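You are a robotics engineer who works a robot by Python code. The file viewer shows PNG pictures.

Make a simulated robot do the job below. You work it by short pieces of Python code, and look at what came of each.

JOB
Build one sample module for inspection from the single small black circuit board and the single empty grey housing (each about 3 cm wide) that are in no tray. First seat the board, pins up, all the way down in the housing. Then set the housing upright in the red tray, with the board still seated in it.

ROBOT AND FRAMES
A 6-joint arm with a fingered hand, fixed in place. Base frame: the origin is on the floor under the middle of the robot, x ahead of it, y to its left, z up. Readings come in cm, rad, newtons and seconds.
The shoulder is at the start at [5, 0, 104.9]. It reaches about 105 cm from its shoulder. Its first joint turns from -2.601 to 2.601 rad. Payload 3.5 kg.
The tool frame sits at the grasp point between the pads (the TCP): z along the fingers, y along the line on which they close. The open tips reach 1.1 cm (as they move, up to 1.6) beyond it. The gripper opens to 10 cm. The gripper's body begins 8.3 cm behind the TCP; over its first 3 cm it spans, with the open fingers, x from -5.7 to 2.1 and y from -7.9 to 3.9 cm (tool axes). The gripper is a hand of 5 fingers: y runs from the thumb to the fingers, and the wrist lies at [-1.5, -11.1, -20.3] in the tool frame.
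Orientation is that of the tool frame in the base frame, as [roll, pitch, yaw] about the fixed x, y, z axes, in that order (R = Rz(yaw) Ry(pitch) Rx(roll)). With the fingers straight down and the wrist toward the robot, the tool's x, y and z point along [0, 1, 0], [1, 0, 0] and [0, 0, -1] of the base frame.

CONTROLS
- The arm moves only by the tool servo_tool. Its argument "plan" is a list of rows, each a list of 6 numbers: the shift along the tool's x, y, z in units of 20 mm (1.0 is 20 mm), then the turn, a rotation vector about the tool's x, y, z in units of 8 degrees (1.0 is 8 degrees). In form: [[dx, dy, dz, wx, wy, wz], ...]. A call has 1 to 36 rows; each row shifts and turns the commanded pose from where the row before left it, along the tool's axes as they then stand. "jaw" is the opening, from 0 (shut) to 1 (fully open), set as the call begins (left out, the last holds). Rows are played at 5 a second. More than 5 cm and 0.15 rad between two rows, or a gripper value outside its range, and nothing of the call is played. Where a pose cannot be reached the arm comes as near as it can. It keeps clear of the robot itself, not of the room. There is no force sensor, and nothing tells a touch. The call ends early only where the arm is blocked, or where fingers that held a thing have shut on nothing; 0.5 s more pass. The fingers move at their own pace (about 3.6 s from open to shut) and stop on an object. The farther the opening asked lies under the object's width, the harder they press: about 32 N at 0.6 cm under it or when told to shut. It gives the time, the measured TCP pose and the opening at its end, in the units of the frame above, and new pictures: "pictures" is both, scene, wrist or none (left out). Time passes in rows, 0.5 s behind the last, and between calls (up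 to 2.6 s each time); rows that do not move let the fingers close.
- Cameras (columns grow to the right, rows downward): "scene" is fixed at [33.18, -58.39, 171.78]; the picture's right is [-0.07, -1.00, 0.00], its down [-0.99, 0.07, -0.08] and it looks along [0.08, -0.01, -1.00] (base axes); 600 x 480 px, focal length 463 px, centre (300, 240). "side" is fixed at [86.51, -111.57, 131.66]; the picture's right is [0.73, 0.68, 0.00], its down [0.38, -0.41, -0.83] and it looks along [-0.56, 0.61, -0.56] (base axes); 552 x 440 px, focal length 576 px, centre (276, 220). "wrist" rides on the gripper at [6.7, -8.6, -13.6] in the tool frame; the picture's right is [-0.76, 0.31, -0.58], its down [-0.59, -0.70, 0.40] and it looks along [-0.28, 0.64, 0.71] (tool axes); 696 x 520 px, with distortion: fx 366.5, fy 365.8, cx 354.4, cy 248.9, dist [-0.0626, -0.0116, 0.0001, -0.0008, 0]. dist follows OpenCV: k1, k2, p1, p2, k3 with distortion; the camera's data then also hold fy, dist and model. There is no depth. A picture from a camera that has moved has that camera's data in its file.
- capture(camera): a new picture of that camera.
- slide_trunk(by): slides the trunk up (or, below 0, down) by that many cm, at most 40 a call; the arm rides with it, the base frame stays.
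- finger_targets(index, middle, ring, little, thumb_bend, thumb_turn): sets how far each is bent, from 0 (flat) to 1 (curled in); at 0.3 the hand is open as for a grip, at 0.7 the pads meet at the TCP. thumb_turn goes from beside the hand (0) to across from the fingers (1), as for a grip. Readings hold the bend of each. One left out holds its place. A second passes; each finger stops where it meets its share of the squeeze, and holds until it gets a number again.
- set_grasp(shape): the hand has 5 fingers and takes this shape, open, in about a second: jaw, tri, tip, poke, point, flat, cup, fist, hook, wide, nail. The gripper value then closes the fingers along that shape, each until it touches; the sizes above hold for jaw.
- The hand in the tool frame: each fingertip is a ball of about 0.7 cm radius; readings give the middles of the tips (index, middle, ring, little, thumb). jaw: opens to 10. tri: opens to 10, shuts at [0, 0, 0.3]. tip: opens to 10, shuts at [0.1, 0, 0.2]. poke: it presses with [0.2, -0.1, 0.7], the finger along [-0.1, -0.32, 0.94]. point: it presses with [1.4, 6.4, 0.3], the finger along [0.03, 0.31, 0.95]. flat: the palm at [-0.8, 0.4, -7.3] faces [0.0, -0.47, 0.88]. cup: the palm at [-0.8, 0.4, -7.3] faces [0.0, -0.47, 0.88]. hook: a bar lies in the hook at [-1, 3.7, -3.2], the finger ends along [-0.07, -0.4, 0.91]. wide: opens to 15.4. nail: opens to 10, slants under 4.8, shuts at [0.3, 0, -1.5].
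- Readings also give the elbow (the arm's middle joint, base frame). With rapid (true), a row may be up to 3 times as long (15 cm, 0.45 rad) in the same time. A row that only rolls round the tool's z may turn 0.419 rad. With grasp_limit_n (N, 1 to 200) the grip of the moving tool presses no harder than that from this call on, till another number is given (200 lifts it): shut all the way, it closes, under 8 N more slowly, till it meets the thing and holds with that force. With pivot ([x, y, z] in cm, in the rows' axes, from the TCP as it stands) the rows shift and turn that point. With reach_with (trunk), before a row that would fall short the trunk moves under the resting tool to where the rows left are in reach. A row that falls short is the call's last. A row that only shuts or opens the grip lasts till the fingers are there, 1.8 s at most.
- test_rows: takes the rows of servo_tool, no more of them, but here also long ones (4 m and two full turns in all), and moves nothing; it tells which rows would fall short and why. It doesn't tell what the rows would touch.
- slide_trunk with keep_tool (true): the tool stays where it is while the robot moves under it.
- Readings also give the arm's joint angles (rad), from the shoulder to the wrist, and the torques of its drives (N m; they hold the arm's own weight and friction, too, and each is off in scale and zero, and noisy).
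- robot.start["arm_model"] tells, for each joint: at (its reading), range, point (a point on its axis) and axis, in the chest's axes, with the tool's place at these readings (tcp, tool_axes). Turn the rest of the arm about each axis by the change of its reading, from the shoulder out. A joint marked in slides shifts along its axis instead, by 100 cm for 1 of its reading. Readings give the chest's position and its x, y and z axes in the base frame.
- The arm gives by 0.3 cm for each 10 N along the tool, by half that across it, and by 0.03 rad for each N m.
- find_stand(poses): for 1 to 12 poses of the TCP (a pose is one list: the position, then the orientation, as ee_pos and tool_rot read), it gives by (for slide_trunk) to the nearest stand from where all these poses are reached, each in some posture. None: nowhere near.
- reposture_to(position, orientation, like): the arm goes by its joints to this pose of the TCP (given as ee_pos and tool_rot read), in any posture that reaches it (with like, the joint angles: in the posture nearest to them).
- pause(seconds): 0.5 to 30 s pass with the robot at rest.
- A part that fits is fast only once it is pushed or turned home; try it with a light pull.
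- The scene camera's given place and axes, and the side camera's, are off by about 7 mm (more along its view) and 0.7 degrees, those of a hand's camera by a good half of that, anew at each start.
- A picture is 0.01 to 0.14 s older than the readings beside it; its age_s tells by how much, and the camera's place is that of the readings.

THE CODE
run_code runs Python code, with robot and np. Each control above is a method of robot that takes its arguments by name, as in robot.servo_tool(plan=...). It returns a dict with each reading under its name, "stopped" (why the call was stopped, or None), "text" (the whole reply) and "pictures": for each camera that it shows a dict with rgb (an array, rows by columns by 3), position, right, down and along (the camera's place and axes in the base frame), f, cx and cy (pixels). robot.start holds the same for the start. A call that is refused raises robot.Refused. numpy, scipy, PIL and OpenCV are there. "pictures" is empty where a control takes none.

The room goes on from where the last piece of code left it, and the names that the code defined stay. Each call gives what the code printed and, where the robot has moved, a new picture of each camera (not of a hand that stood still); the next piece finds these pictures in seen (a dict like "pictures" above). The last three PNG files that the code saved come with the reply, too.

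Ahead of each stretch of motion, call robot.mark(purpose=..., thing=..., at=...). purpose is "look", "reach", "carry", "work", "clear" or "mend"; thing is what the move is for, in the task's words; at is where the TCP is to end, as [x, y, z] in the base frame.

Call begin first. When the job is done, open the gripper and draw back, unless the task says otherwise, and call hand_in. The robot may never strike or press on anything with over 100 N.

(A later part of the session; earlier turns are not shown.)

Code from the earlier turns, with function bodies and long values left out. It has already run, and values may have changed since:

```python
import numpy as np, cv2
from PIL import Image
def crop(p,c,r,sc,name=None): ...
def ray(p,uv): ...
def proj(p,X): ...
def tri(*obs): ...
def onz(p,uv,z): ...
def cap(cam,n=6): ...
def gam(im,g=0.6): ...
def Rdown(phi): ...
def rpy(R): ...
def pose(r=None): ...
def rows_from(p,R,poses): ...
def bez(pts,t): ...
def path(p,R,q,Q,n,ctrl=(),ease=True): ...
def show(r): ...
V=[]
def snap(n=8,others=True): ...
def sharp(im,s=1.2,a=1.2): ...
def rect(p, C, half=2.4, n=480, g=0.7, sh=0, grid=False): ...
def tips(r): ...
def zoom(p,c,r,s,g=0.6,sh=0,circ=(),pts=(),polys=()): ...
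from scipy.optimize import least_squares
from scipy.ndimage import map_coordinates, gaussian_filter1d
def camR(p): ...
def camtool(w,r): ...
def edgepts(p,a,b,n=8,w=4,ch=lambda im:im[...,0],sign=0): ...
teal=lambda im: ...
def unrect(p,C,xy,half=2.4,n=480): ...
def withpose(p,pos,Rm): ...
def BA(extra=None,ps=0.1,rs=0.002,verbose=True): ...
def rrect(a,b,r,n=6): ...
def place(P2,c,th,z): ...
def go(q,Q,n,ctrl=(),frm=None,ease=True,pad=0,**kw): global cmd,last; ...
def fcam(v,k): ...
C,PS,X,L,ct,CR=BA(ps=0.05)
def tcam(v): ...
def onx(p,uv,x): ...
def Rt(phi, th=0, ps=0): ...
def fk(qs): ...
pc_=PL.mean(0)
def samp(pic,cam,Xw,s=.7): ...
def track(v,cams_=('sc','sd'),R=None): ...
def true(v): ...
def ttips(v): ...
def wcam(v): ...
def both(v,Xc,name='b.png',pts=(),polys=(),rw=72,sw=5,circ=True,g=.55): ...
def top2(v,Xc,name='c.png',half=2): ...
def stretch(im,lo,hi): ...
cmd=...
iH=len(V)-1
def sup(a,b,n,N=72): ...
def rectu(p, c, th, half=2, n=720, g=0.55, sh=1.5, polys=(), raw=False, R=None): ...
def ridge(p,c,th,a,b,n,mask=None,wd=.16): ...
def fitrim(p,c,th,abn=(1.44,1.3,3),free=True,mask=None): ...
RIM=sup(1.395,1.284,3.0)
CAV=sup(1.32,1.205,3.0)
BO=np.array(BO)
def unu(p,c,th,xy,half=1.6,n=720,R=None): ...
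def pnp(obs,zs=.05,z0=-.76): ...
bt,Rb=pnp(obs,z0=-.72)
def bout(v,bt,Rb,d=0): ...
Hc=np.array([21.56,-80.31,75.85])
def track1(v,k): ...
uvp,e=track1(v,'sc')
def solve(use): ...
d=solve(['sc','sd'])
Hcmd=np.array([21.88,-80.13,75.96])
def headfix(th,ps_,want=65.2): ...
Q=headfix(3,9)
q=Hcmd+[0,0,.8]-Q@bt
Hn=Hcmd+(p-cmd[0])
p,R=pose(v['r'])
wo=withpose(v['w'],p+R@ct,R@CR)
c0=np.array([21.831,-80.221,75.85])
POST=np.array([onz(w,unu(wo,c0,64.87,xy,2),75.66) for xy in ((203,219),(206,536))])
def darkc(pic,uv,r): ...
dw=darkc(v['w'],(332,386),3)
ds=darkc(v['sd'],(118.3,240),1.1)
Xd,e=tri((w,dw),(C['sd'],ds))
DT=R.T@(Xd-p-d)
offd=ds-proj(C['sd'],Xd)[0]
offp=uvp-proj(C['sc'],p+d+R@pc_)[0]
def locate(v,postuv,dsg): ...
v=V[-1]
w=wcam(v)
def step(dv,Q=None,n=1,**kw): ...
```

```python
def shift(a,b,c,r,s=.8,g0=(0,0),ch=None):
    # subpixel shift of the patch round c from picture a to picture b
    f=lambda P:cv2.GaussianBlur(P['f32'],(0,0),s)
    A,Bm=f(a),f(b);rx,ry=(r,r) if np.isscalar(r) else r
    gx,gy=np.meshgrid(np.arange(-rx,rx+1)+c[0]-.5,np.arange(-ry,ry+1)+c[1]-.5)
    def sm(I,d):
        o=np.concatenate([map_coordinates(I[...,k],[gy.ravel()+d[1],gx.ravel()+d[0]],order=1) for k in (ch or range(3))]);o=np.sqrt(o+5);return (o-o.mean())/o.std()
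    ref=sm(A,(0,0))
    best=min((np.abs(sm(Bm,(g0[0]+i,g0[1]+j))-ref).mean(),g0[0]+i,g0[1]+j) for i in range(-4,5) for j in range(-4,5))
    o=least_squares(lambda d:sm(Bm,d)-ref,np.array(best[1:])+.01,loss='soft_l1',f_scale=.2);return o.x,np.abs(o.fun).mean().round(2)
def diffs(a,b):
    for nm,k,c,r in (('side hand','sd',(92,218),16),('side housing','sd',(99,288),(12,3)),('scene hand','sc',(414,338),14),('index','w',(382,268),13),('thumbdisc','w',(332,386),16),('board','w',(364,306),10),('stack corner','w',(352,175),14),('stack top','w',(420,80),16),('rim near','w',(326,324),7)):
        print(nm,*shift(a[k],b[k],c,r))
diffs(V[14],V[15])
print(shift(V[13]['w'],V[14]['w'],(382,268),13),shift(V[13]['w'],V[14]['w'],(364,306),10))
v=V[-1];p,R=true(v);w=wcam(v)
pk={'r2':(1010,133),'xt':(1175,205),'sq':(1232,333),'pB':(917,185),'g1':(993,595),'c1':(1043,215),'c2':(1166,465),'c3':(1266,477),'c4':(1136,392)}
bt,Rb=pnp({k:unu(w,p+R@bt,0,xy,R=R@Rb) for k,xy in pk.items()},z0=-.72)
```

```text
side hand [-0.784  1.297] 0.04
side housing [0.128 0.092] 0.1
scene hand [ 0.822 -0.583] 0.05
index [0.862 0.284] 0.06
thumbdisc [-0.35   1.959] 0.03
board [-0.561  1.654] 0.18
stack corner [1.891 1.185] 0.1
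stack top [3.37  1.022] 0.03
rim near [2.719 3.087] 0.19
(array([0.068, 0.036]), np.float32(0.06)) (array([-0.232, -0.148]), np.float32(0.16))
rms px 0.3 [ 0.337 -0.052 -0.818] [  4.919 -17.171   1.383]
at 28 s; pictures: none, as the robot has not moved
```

```python
iR=14
pR,RR=true(V[iR])
def nearp(cam,uv,X):
    o,dd=ray(cam,uv);return o+dd*((X-o)@dd)
KS=RR.T@(nearp(C['sd'],(92,218),pR+RR@[1,0,-9.5])-pR);KC=RR.T@(nearp(C['sc'],(414,338),pR+RR@pc_)-pR)
def locate2(v,pe,u1=None):
    R=pose(v['r'])[1];ob={}
    for k,K,c,r in (('sd',KS,(92,218),16),('sc',KC,(414,338),14)):
        g=(proj(C[k],pe+R@K)[0]-c).round();s_,e=shift(V[iR][k],v[k],c,r,g0=g);ob[k]=(K,np.array(c)+s_)
    def f(p):
        r=[(proj(C[k],p+R@K)[0]-uv)/.1 for k,(K,uv) in ob.items()]
        if u1 is not None:r.append((proj(withpose(v['w'],p+R@ct,R@CR),POST[1])[0]-u1)/.4)
        return np.concatenate(r)
    o=least_squares(f,pe);v['true']=(o.x,R);print('true',o.x,'true-cmd',o.x-cmd[0],o.fun)
def report(v):
    p,R=true(v);loc=lambda X:np.r_[place(X[:2]-Hc[:2],[0,0],-65.2,0)[0,:2],X[2]-Hc[2]]
    for nm,a in (('centre top',[0,0,0]),('index end bottom',[-1.23,0,-.12]),('thumb end bottom',[1.23,0,-.12]),('tab bottom',[0,-1.11,-.12]),('back bottom',[0,1.11,-.12])):print(nm,loc(p+R@(bt+Rb@a)))
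    print(np.degrees(rpy(R@Rb)))
v=V[-1];u1=darkc(v['w'],proj(wcam(v),POST[1])[0],1.0)
locate2(v,true(v)[0]);locate2(v,true(v)[0],u1);report(v)
both(v,Hc,circ=False,polys=[bout(v,bt,Rb),place(RIM,Hc,65.2,Hc[2])],rw=45,sw=8,pts=list(POST))
Image.fromarray(np.hstack([zoom(V[k]['sd'],(99,278),20,12,g=.5) for k in (13,14,15)])).save('c.png')
```

```text
true [ 21.402 -80.322  75.33 ] true-cmd [-0.178 -0.031 -0.334] [0.505 0.066 0.552 0.321]
true [ 21.419 -80.325  75.33 ] true-cmd [-0.161 -0.034 -0.335] [ 0.953  0.61   0.642 -0.649 -1.585  0.135]
centre top [ 0.028 -0.082  0.337]
index end bottom [-1.197 -0.06   0.178]
thumb end bottom [ 1.261 -0.07   0.258]
tab bottom [ 0.033 -1.164  0.059]
back bottom [0.031 1.033 0.376]
[ 8.218 -1.876 64.971]
origin 319 266 scale 8
origin 69 246 scale 12
origin 79 258 scale 12
origin 79 258 scale 12
origin 79 258 scale 12
at 28 s; pictures: b.png, c.png
```

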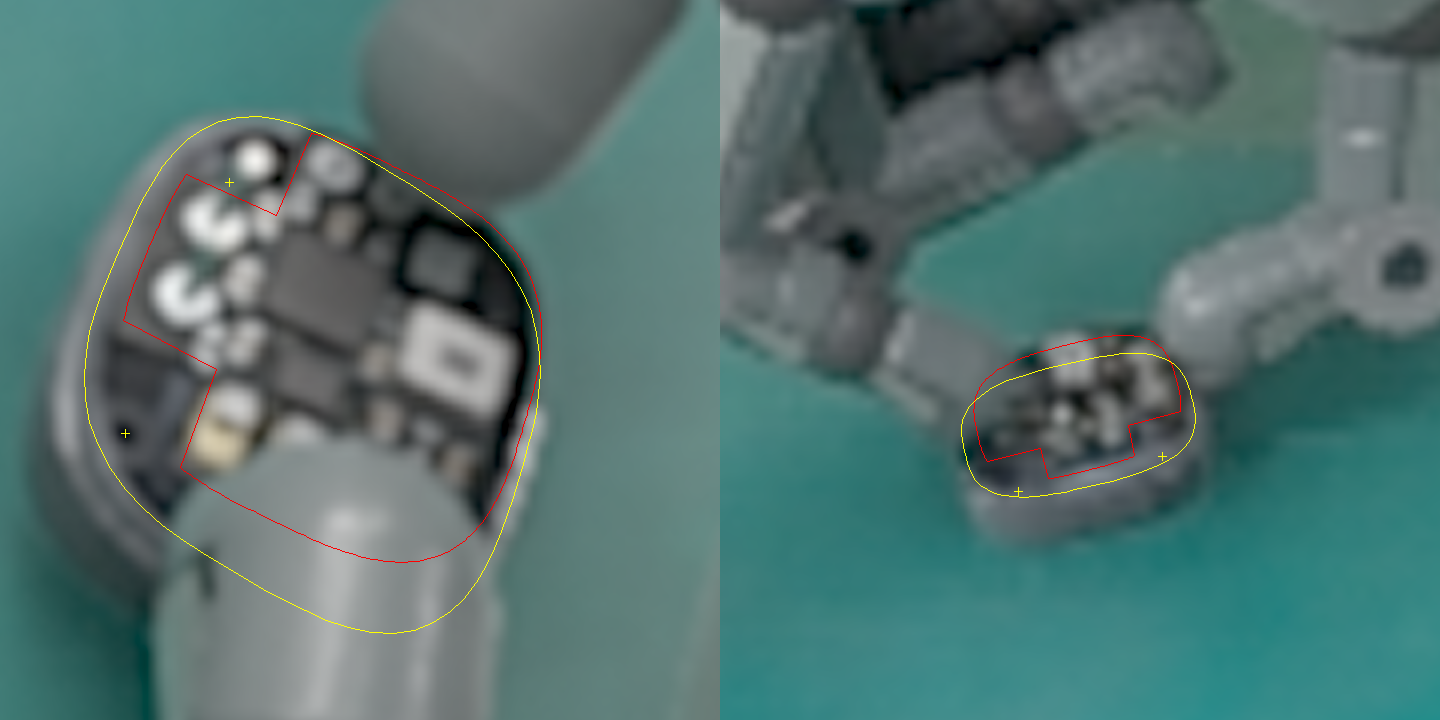

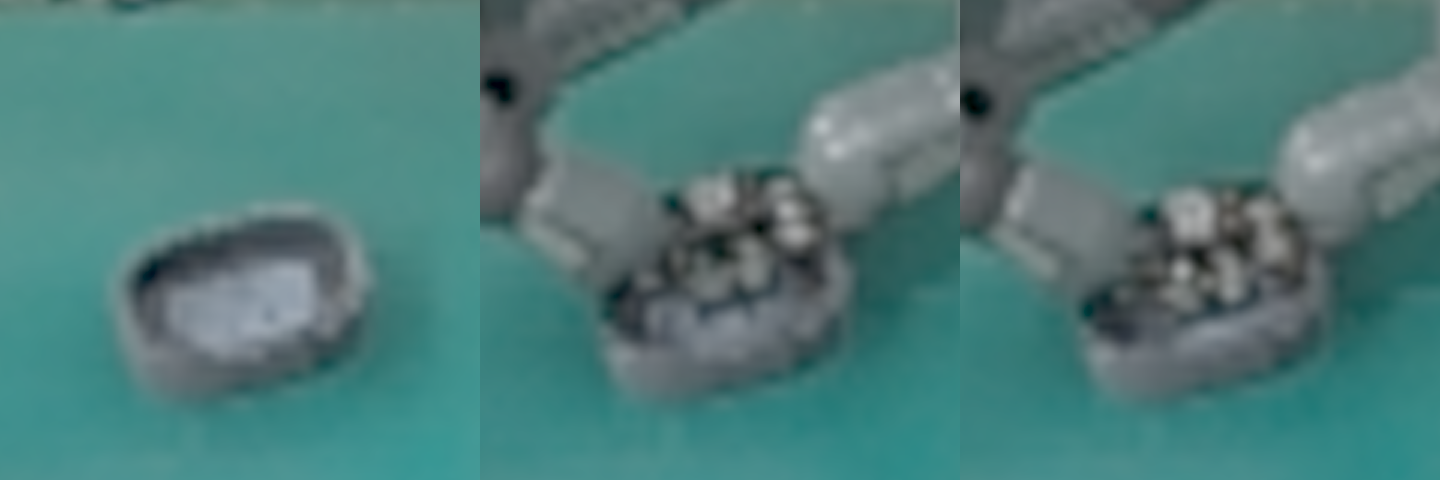

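```python
def step(dv,Q=None,n=1,**kw):
    pv=V[-1];pe=true(pv)[0]+dv
    go(cmd[0]+dv,cmd[1] if Q is None else Q,n,frm=cmd,**kw)
    v=snap(20);locate2(v,pe)
    u1=darkc(v['w'],proj(wcam(v),POST[1])[0],1.0);locate2(v,true(v)[0],u1)
    diffs(pv,v);report(v)
    both(v,Hc,circ=False,polys=[bout(v,bt,Rb),place(RIM,Hc,65.2,Hc[2])],rw=45,sw=8,pts=list(POST))
    p,R=true(v)
    Image.fromarray(np.hstack([rectu(wcam(v),Hc,65.2,polys=[RIM]),rectu(wcam(v),p+R@bt,0,half=1.6,polys=[BO],R=R@Rb)])).save('c.png')
step(np.array([-0.08,-0.01,-0.12]))
```

```text
t : 28.5
stopped : None
ee_pos : [21.53, -80.23, 75.4]
tool_rot : [3.089, -0.155, -0.403]
finger_gap : 1.58
shape : nail
bend : [0.74, 1.0, 1.0, 1.0, 0.47, 1.0]
fingertips : [[0.33, 1.53, -1.33], [-0.78, -1.59, -4.6], [-2.33, -1.91, -5.32], [-3.18, -1.67, -6.2], [0.23, -1.84, -1.45]]
joint angles : [1.321, 1.426, 0.0, 0.222, -0.422, -0.815, 0.906]
joint torques : [-0.14, 16.93, -0.11, -3.27, -0.36, 0.72, 0.0]
chest position : [0.1, -0.14, 104.85]
meas-cmd [ 0.03   0.071 -0.145] [0.001 0.002 0.002]
true [ 21.248 -80.381  75.163] true-cmd [-0.252 -0.08  -0.382] [0.586 0.077 0.641 0.372]
true [ 21.474 -80.617  75.481] true-cmd [-0.026 -0.316 -0.064] [ -9.166  -5.881  16.829 -10.963   2.728 -24.565]
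side hand [-0.85  0.8 ] 0.03
side housing [0.176 0.15 ] 0.19
scene hand [0.291 0.682] 0.05
index [0.135 0.246] 0.04
thumbdisc [-0.127  0.272] 0.02
board [-0.015  0.22 ] 0.06
stack corner [-0.29  -1.068] 0.09
stack top [-0.189 -2.978] 0.04
rim near [-1.53   0.191] 0.14
centre top [-0.214 -0.255  0.487]
index end bottom [-1.439 -0.236  0.327]
thumb end bottom [ 1.019 -0.24   0.41 ]
tab bottom [-0.207 -1.336  0.209]
back bottom [-0.213  0.86   0.528]
[ 8.277 -1.931 65.093]
origin 319 274 scale 8
origin 69 246 scale 12
at 28 s; pictures: scene, wrist, side, b.png, c.png
```

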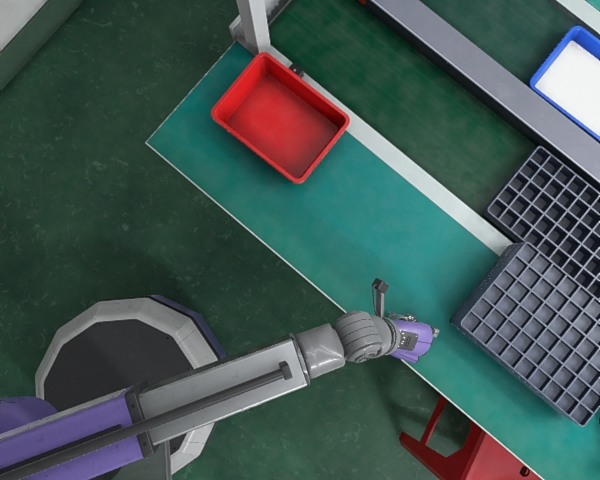

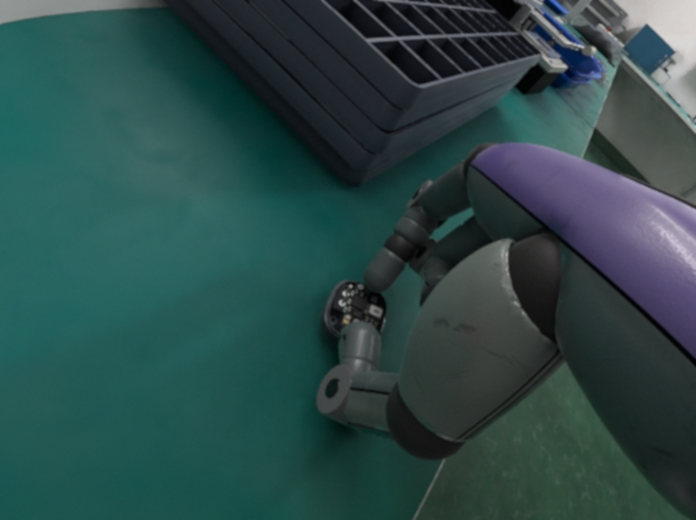

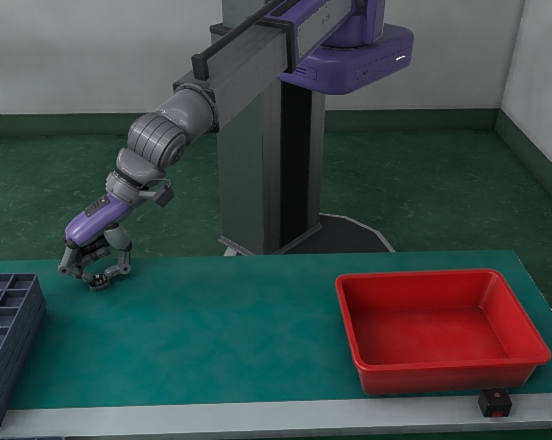

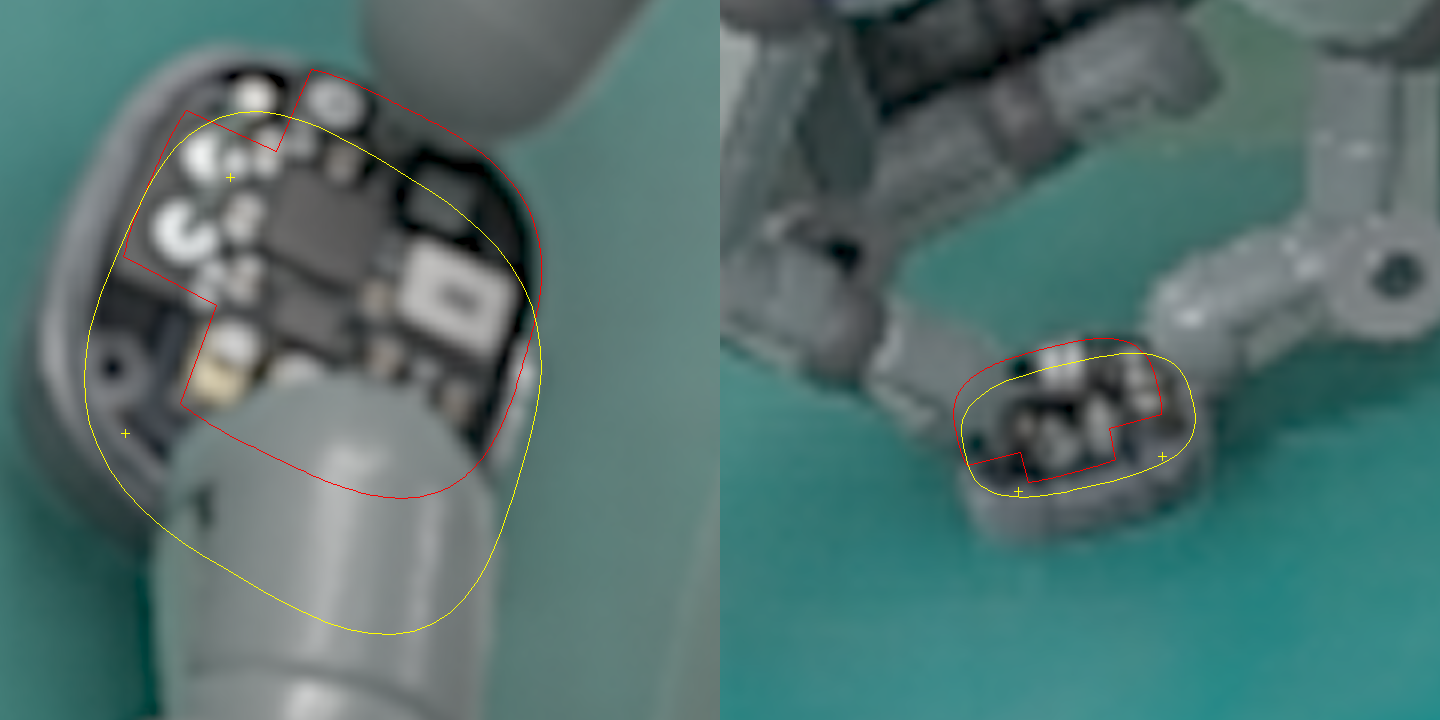

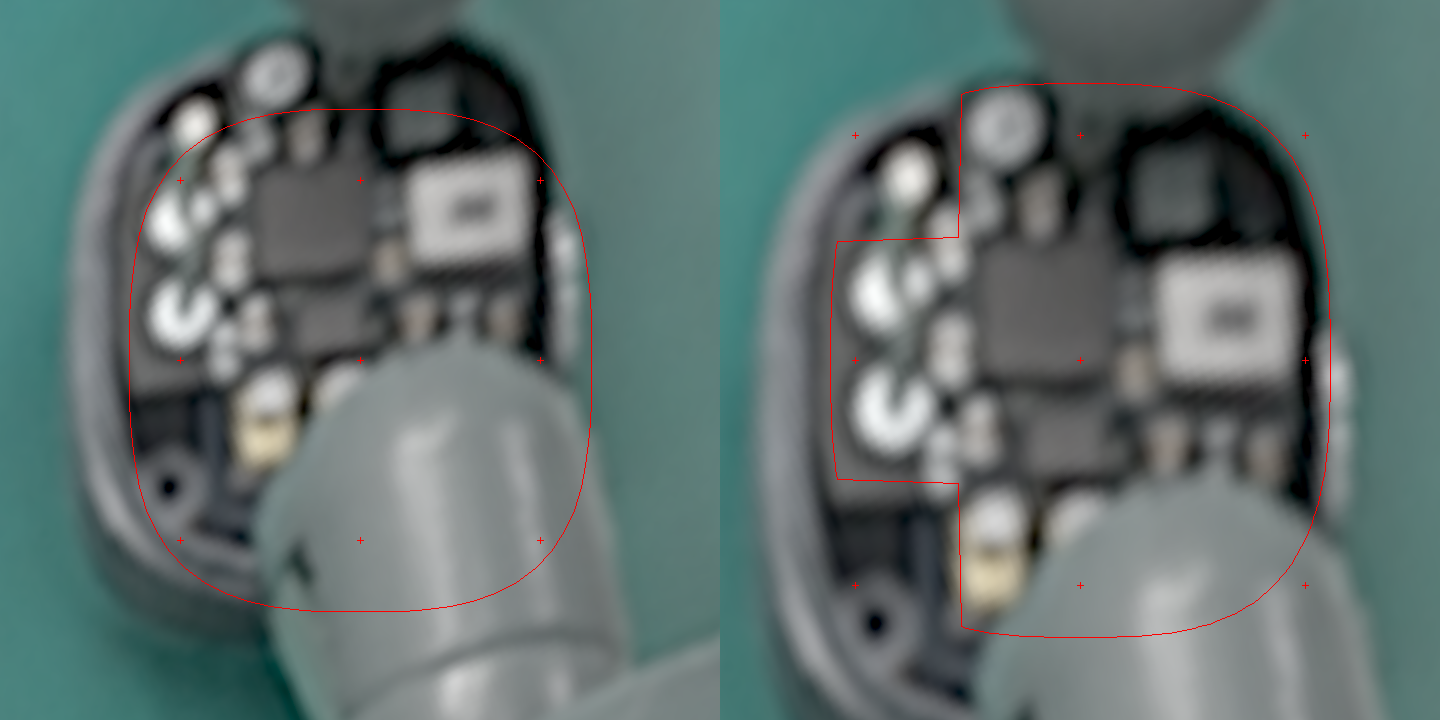

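```python
v=V[-1];locate2(v,np.array([21.25,-80.38,75.16]),np.array([333,319.9]));report(v)
both(v,Hc,circ=False,polys=[bout(v,bt,Rb),place(RIM,Hc,65.2,Hc[2])],rw=45,sw=8,pts=list(POST))
Image.fromarray(np.hstack([rectu(wcam(v),Hc,65.2,polys=[CAV]),zoom(v['sd'],(99,278),20,18,g=.5)])).save('c.png')
```

```text
true [ 21.26  -80.389  75.174] true-cmd [-0.24  -0.088 -0.371] [ 0.407  0.013  1.165 -0.236 -0.315 -0.707]
centre top [-0.097  0.034  0.18 ]
index end bottom [-1.322  0.054  0.019]
thumb end bottom [1.136 0.049 0.102]
tab bottom [-0.09  -1.047 -0.099]
back bottom [-0.096  1.15   0.221]
[ 8.277 -1.931 65.093]
origin 318 266 scale 8
origin 69 246 scale 12
origin 79 258 scale 18
at 28 s; pictures: b.png, c.png
```

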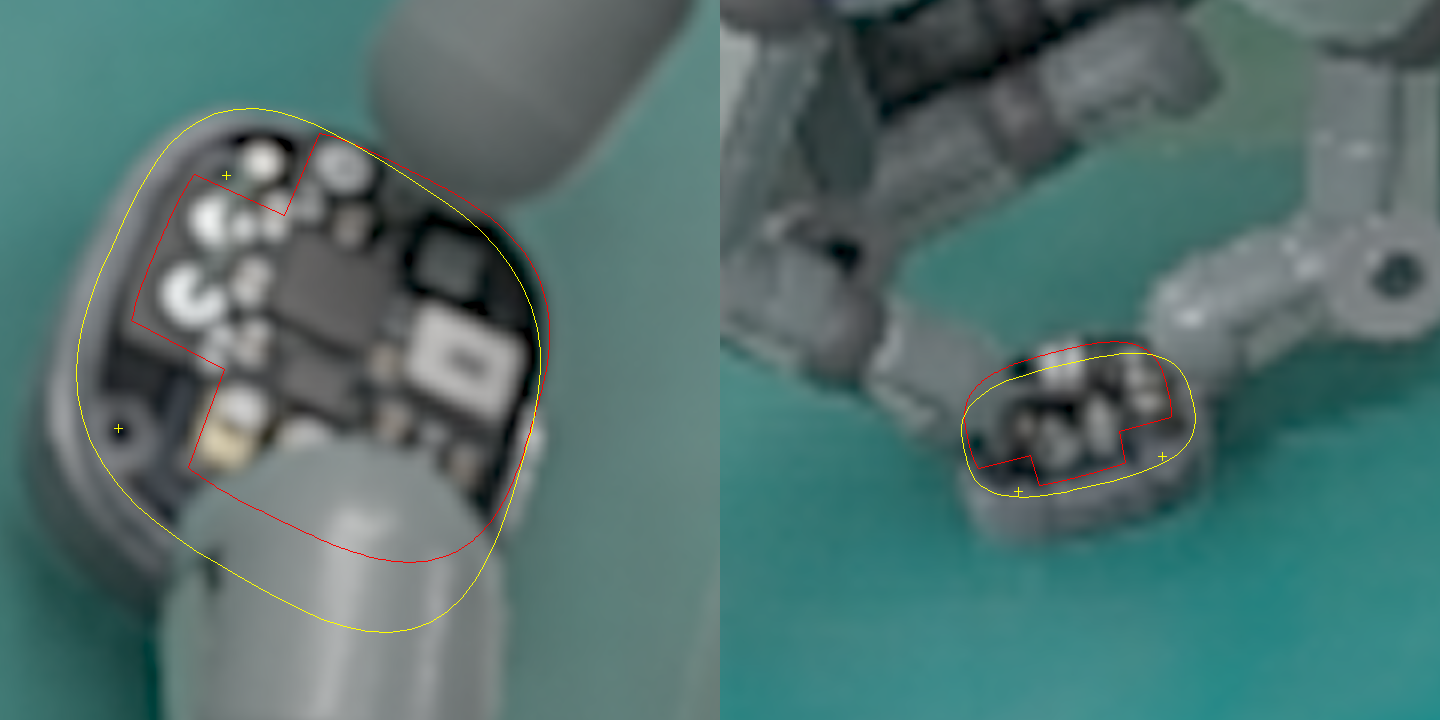

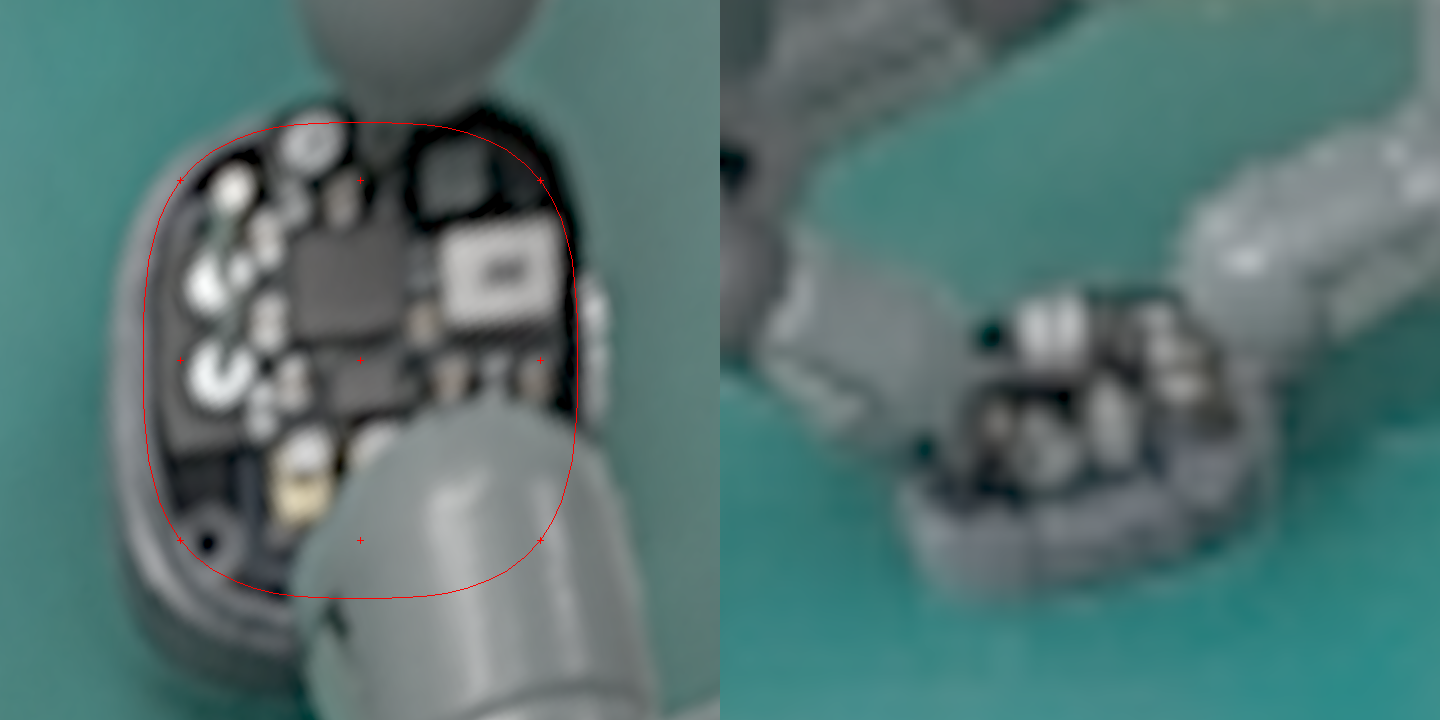

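```python
u1prev=np.array([333,319.9])
def step(dv,Q=None,n=1,**kw):
    global u1prev
    pv=V[-1];pe=true(pv)[0]+dv
    go(cmd[0]+dv,cmd[1] if Q is None else Q,n,frm=cmd,**kw)
    v=snap(20);locate2(v,pe)
    g=proj(wcam(v),POST[1])[0];im=cv2.GaussianBlur(v['w']['f32'][...,0],(0,0),.9)-cv2.GaussianBlur(v['w']['f32'][...,0],(0,0),2)
    gx,gy=np.meshgrid(np.arange(-2,2.01,.1)+g[0],np.arange(-2,2.01,.1)+g[1]);k=np.argmin(map_coordinates(im,[gy.ravel()-.5,gx.ravel()-.5],order=3))
    u1=np.array([gx.ravel()[k],gy.ravel()[k]]);print('post',g,u1,u1prev);u1prev=u1
    locate2(v,true(v)[0],u1)
    diffs(pv,v);report(v)
    both(v,Hc,circ=False,polys=[bout(v,bt,Rb),place(RIM,Hc,65.2,Hc[2])],rw=45,sw=8,pts=list(POST))
    Image.fromarray(np.hstack([rectu(wcam(v),Hc,65.2,polys=[CAV]),zoom(v['sd'],(99,278),20,18,g=.5)])).save('c.png')
step(np.array([0.04,0.055,-0.04]))
```

```text
t : 28.9
stopped : None
ee_pos : [21.45, -80.07, 75.47]
tool_rot : [3.09, -0.155, -0.404]
finger_gap : 1.58
shape : nail
bend : [0.74, 1.0, 1.0, 1.0, 0.47, 1.0]
fingertips : [[0.33, 1.53, -1.33], [-0.78, -1.59, -4.6], [-2.33, -1.91, -5.32], [-3.18, -1.67, -6.2], [0.23, -1.84, -1.45]]
joint angles : [1.319, 1.426, 0.0, 0.22, -0.422, -0.815, 0.908]
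joint torques : [-0.5, 17.47, -0.55, -3.52, -0.4, 0.84, -0.02]
chest position : [0.1, -0.14, 104.85]
meas-cmd [-0.09   0.176 -0.035] [0.002 0.001 0.001]
true [ 21.242 -80.237  75.154] true-cmd [-0.298  0.01  -0.351] [0.541 0.071 0.591 0.344]
post [332.505 315.986] [332.805 317.286] [333.  319.9]
true [ 21.262 -80.253  75.176] true-cmd [-0.278 -0.007 -0.328] [-0.    -0.261  1.723 -0.684 -0.178 -1.614]
side hand [ 0.767 -0.345] 0.03
side housing [-0.061 -0.001] 0.12
scene hand [-0.754  0.131] 0.04
index [-0.031 -0.091] 0.02
thumbdisc [-0.025  0.012] 0.01
board [0.035 0.029] 0.02
stack corner [-0.37 -1.61] 0.06
stack top [-0.728 -1.674] 0.06
rim near [-0.141 -2.032] 0.12
centre top [0.026 0.089 0.183]
index end bottom [-1.199  0.11   0.021]
thumb end bottom [1.26  0.103 0.107]
tab bottom [ 0.033 -0.992 -0.096]
back bottom [0.028 1.205 0.224]
[ 8.279 -1.988 65.044]
origin 318 263 scale 8
origin 69 246 scale 12
origin 79 258 scale 18
at 29 s; pictures: scene, wrist, side, b.png, c.png
```

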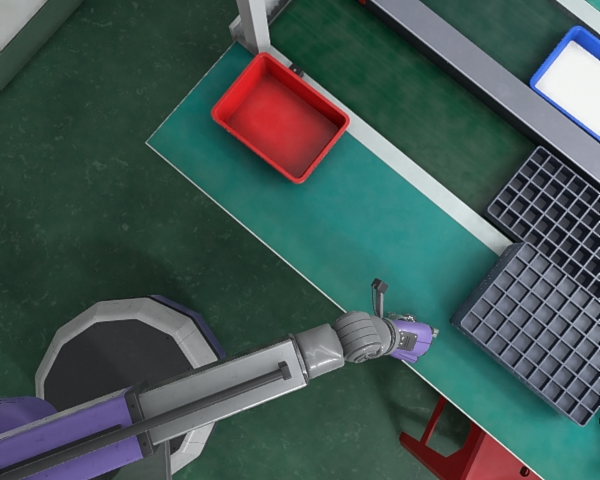

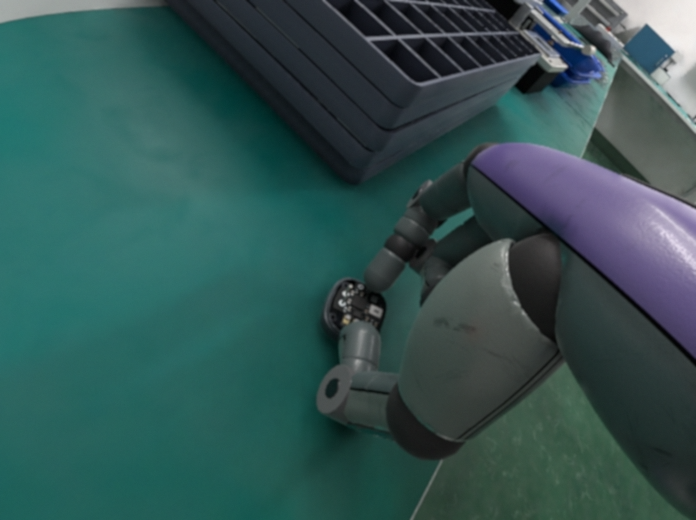

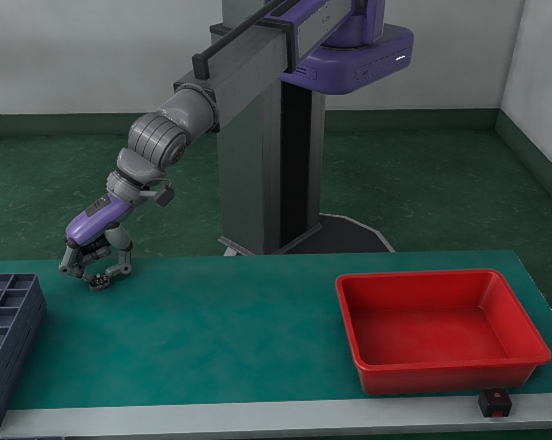

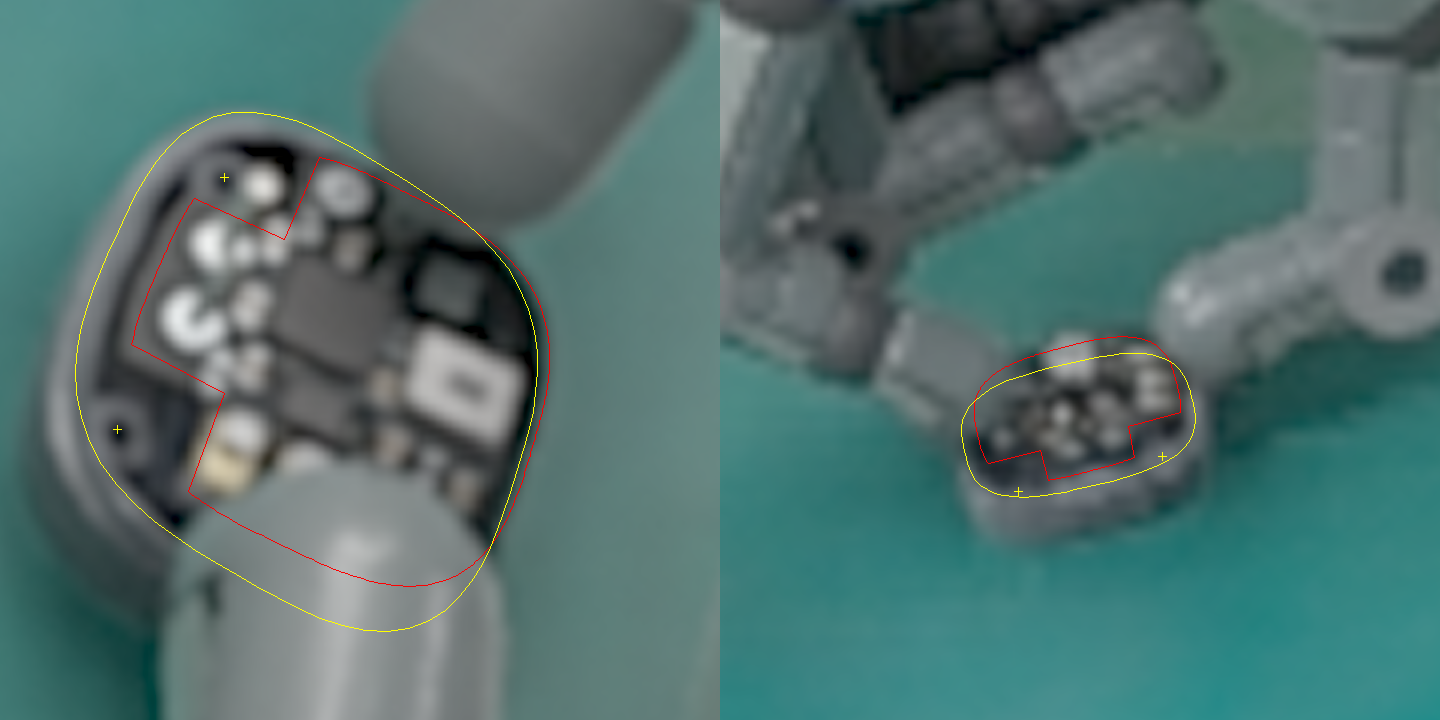

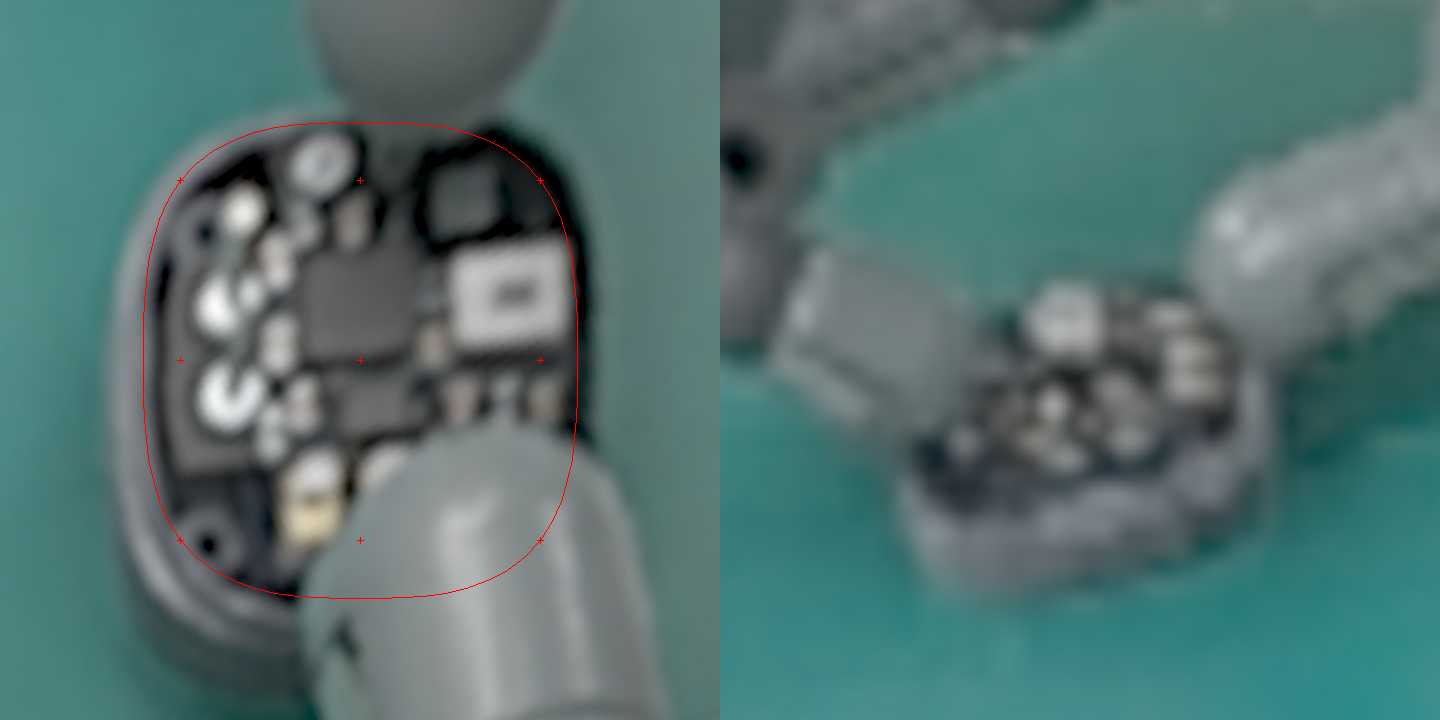

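```python
step(np.array([0.055,-0.05,-0.03]))
```

```text
t : 29.4
stopped : None
ee_pos : [21.51, -80.2, 75.55]
tool_rot : [3.09, -0.155, -0.404]
finger_gap : 1.58
shape : nail
bend : [0.74, 1.0, 1.0, 1.0, 0.47, 1.0]
fingertips : [[0.33, 1.53, -1.33], [-0.78, -1.59, -4.6], [-2.33, -1.91, -5.32], [-3.18, -1.67, -6.2], [0.23, -1.84, -1.45]]
joint angles : [1.319, 1.426, 0.0, 0.22, -0.424, -0.815, 0.908]
joint torques : [-0.13, 17.92, -0.57, -3.1, -0.38, 0.72, 0.05]
chest position : [0.1, -0.14, 104.85]
meas-cmd [-0.085  0.096  0.075] [0.002 0.001 0.001]
true [ 21.339 -80.318  75.148] true-cmd [-0.257 -0.022 -0.327] [0.205 0.027 0.224 0.13 ]
post [334.779 318.048] [334.879 318.948] [332.805 317.286]
true [ 21.351 -80.329  75.164] true-cmd [-0.245 -0.033 -0.311] [-0.225 -0.257  1.006 -0.482  0.044 -1.145]
side hand [-0.141  0.631] 0.03
side housing [-0.042  0.078] 0.12
scene hand [ 0.308 -0.638] 0.04
index [0.014 0.011] 0.01
thumbdisc [ 0.03 -0.02] 0.01
board [-0.021 -0.022] 0.01
stack corner [1.881 1.016] 0.08
stack top [2.129 1.333] 0.06
rim near [2.039 0.772] 0.11
centre top [-0.006 -0.023  0.17 ]
index end bottom [-1.231 -0.002  0.009]
thumb end bottom [ 1.228 -0.009  0.094]
tab bottom [ 0.001 -1.104 -0.108]
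back bottom [-0.004  1.093  0.211]
[ 8.279 -1.988 65.044]
origin 320 265 scale 8
origin 69 246 scale 12
origin 79 258 scale 18
at 29 s; pictures: scene, wrist, side, b.png, c.png
```

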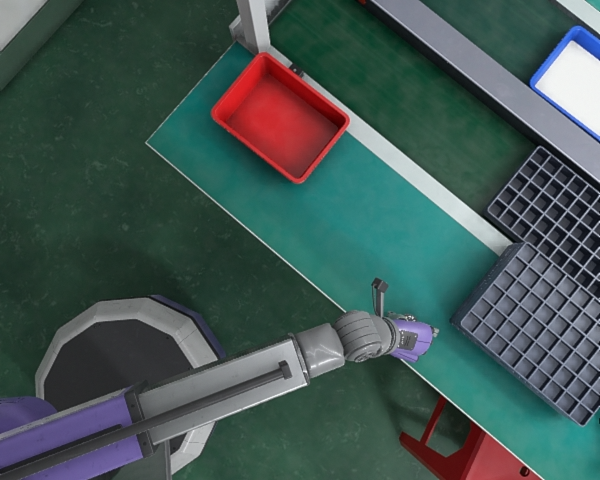

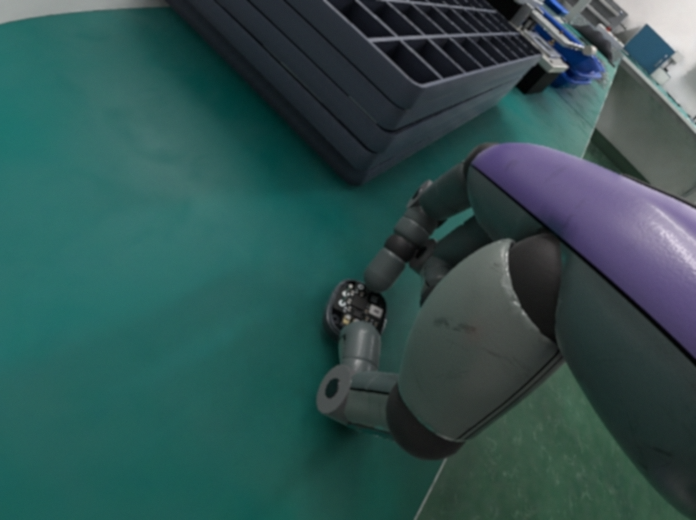

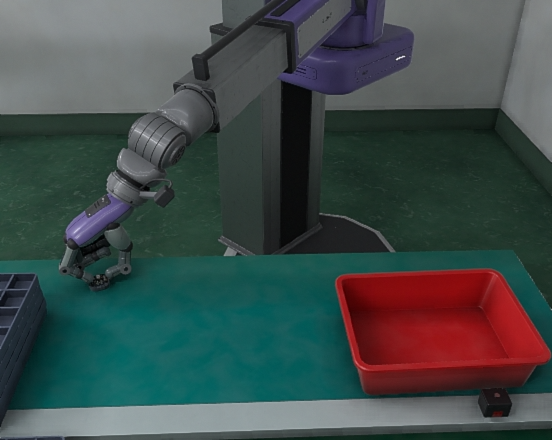

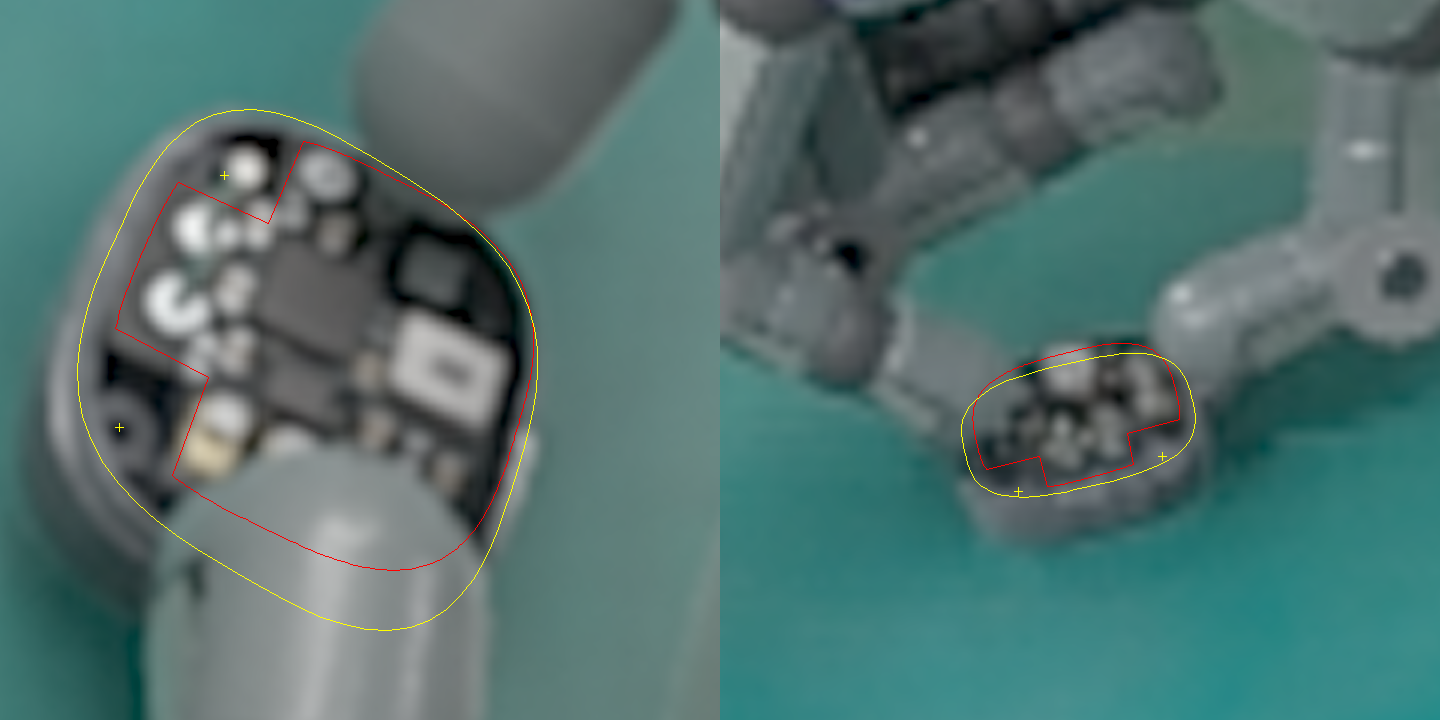

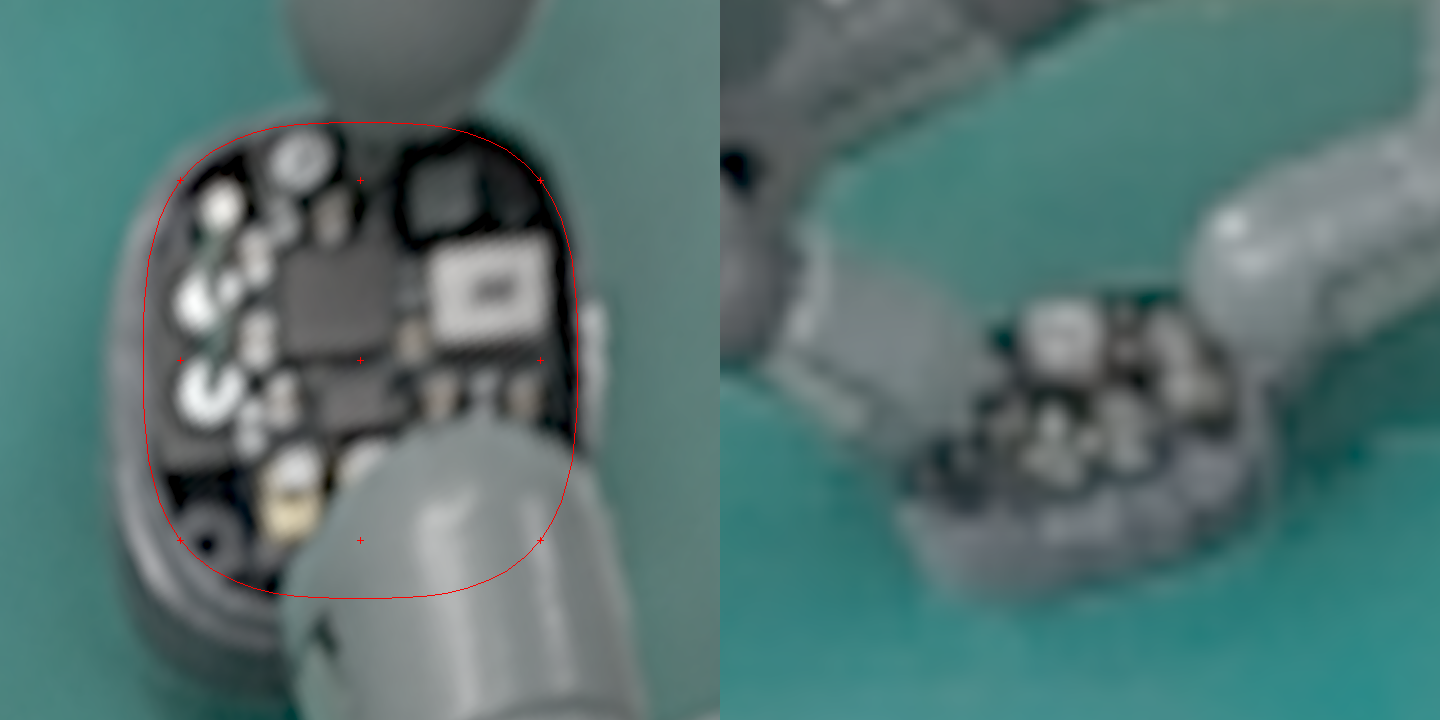

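```python
pv=V[-1]
last=robot.servo_tool(plan=[[0]*6],jaw=0.23);show(last)
v=snap(20);locate2(v,true(pv)[0]);diffs(pv,v)
both(v,Hc,circ=False,polys=[place(RIM,Hc,65.2,Hc[2])],rw=45,sw=8)
Image.fromarray(np.hstack([rectu(wcam(v),Hc,65.2),zoom(v['sd'],(99,278),20,18,g=.5)])).save('c.png')
```

```text
t : 30.7
stopped : None
ee_pos : [21.51, -80.19, 75.55]
tool_rot : [3.09, -0.155, -0.404]
finger_gap : 2.34
shape : nail
bend : [0.72, 0.92, 0.95, 0.97, 0.48, 1.0]
fingertips : [[0.27, 1.9, -1.39], [-0.73, -1.29, -3.23], [-2.36, -1.79, -4.3], [-3.32, -1.64, -5.08], [0.22, -2.04, -1.51]]
joint angles : [1.319, 1.426, 0.0, 0.22, -0.424, -0.815, 0.908]
joint torques : [0.04, 18.08, -0.81, -3.1, -0.34, 0.73, -0.04]
chest position : [0.1, -0.14, 104.85]
true [ 21.327 -80.314  75.145] true-cmd [-0.268 -0.017 -0.329] [0.305 0.04  0.334 0.194]
side hand [ 0.003 -0.054] 0.02
side housing [-0.007 -0.123] 0.15
scene hand [-0.021  0.045] 0.02
index [ 2.997 -6.735] 0.06
thumbdisc [-2.86   6.175] 0.06
board [-1.452 -4.144] 0.64
stack corner [-0.101  0.038] 0.03
stack top [-0.048  0.158] 0.03
rim near [0.018 0.711] 0.1
origin 319 264 scale 8
origin 69 246 scale 12
origin 79 258 scale 18
at 31 s; pictures: scene, wrist, side, b.png, c.png
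```

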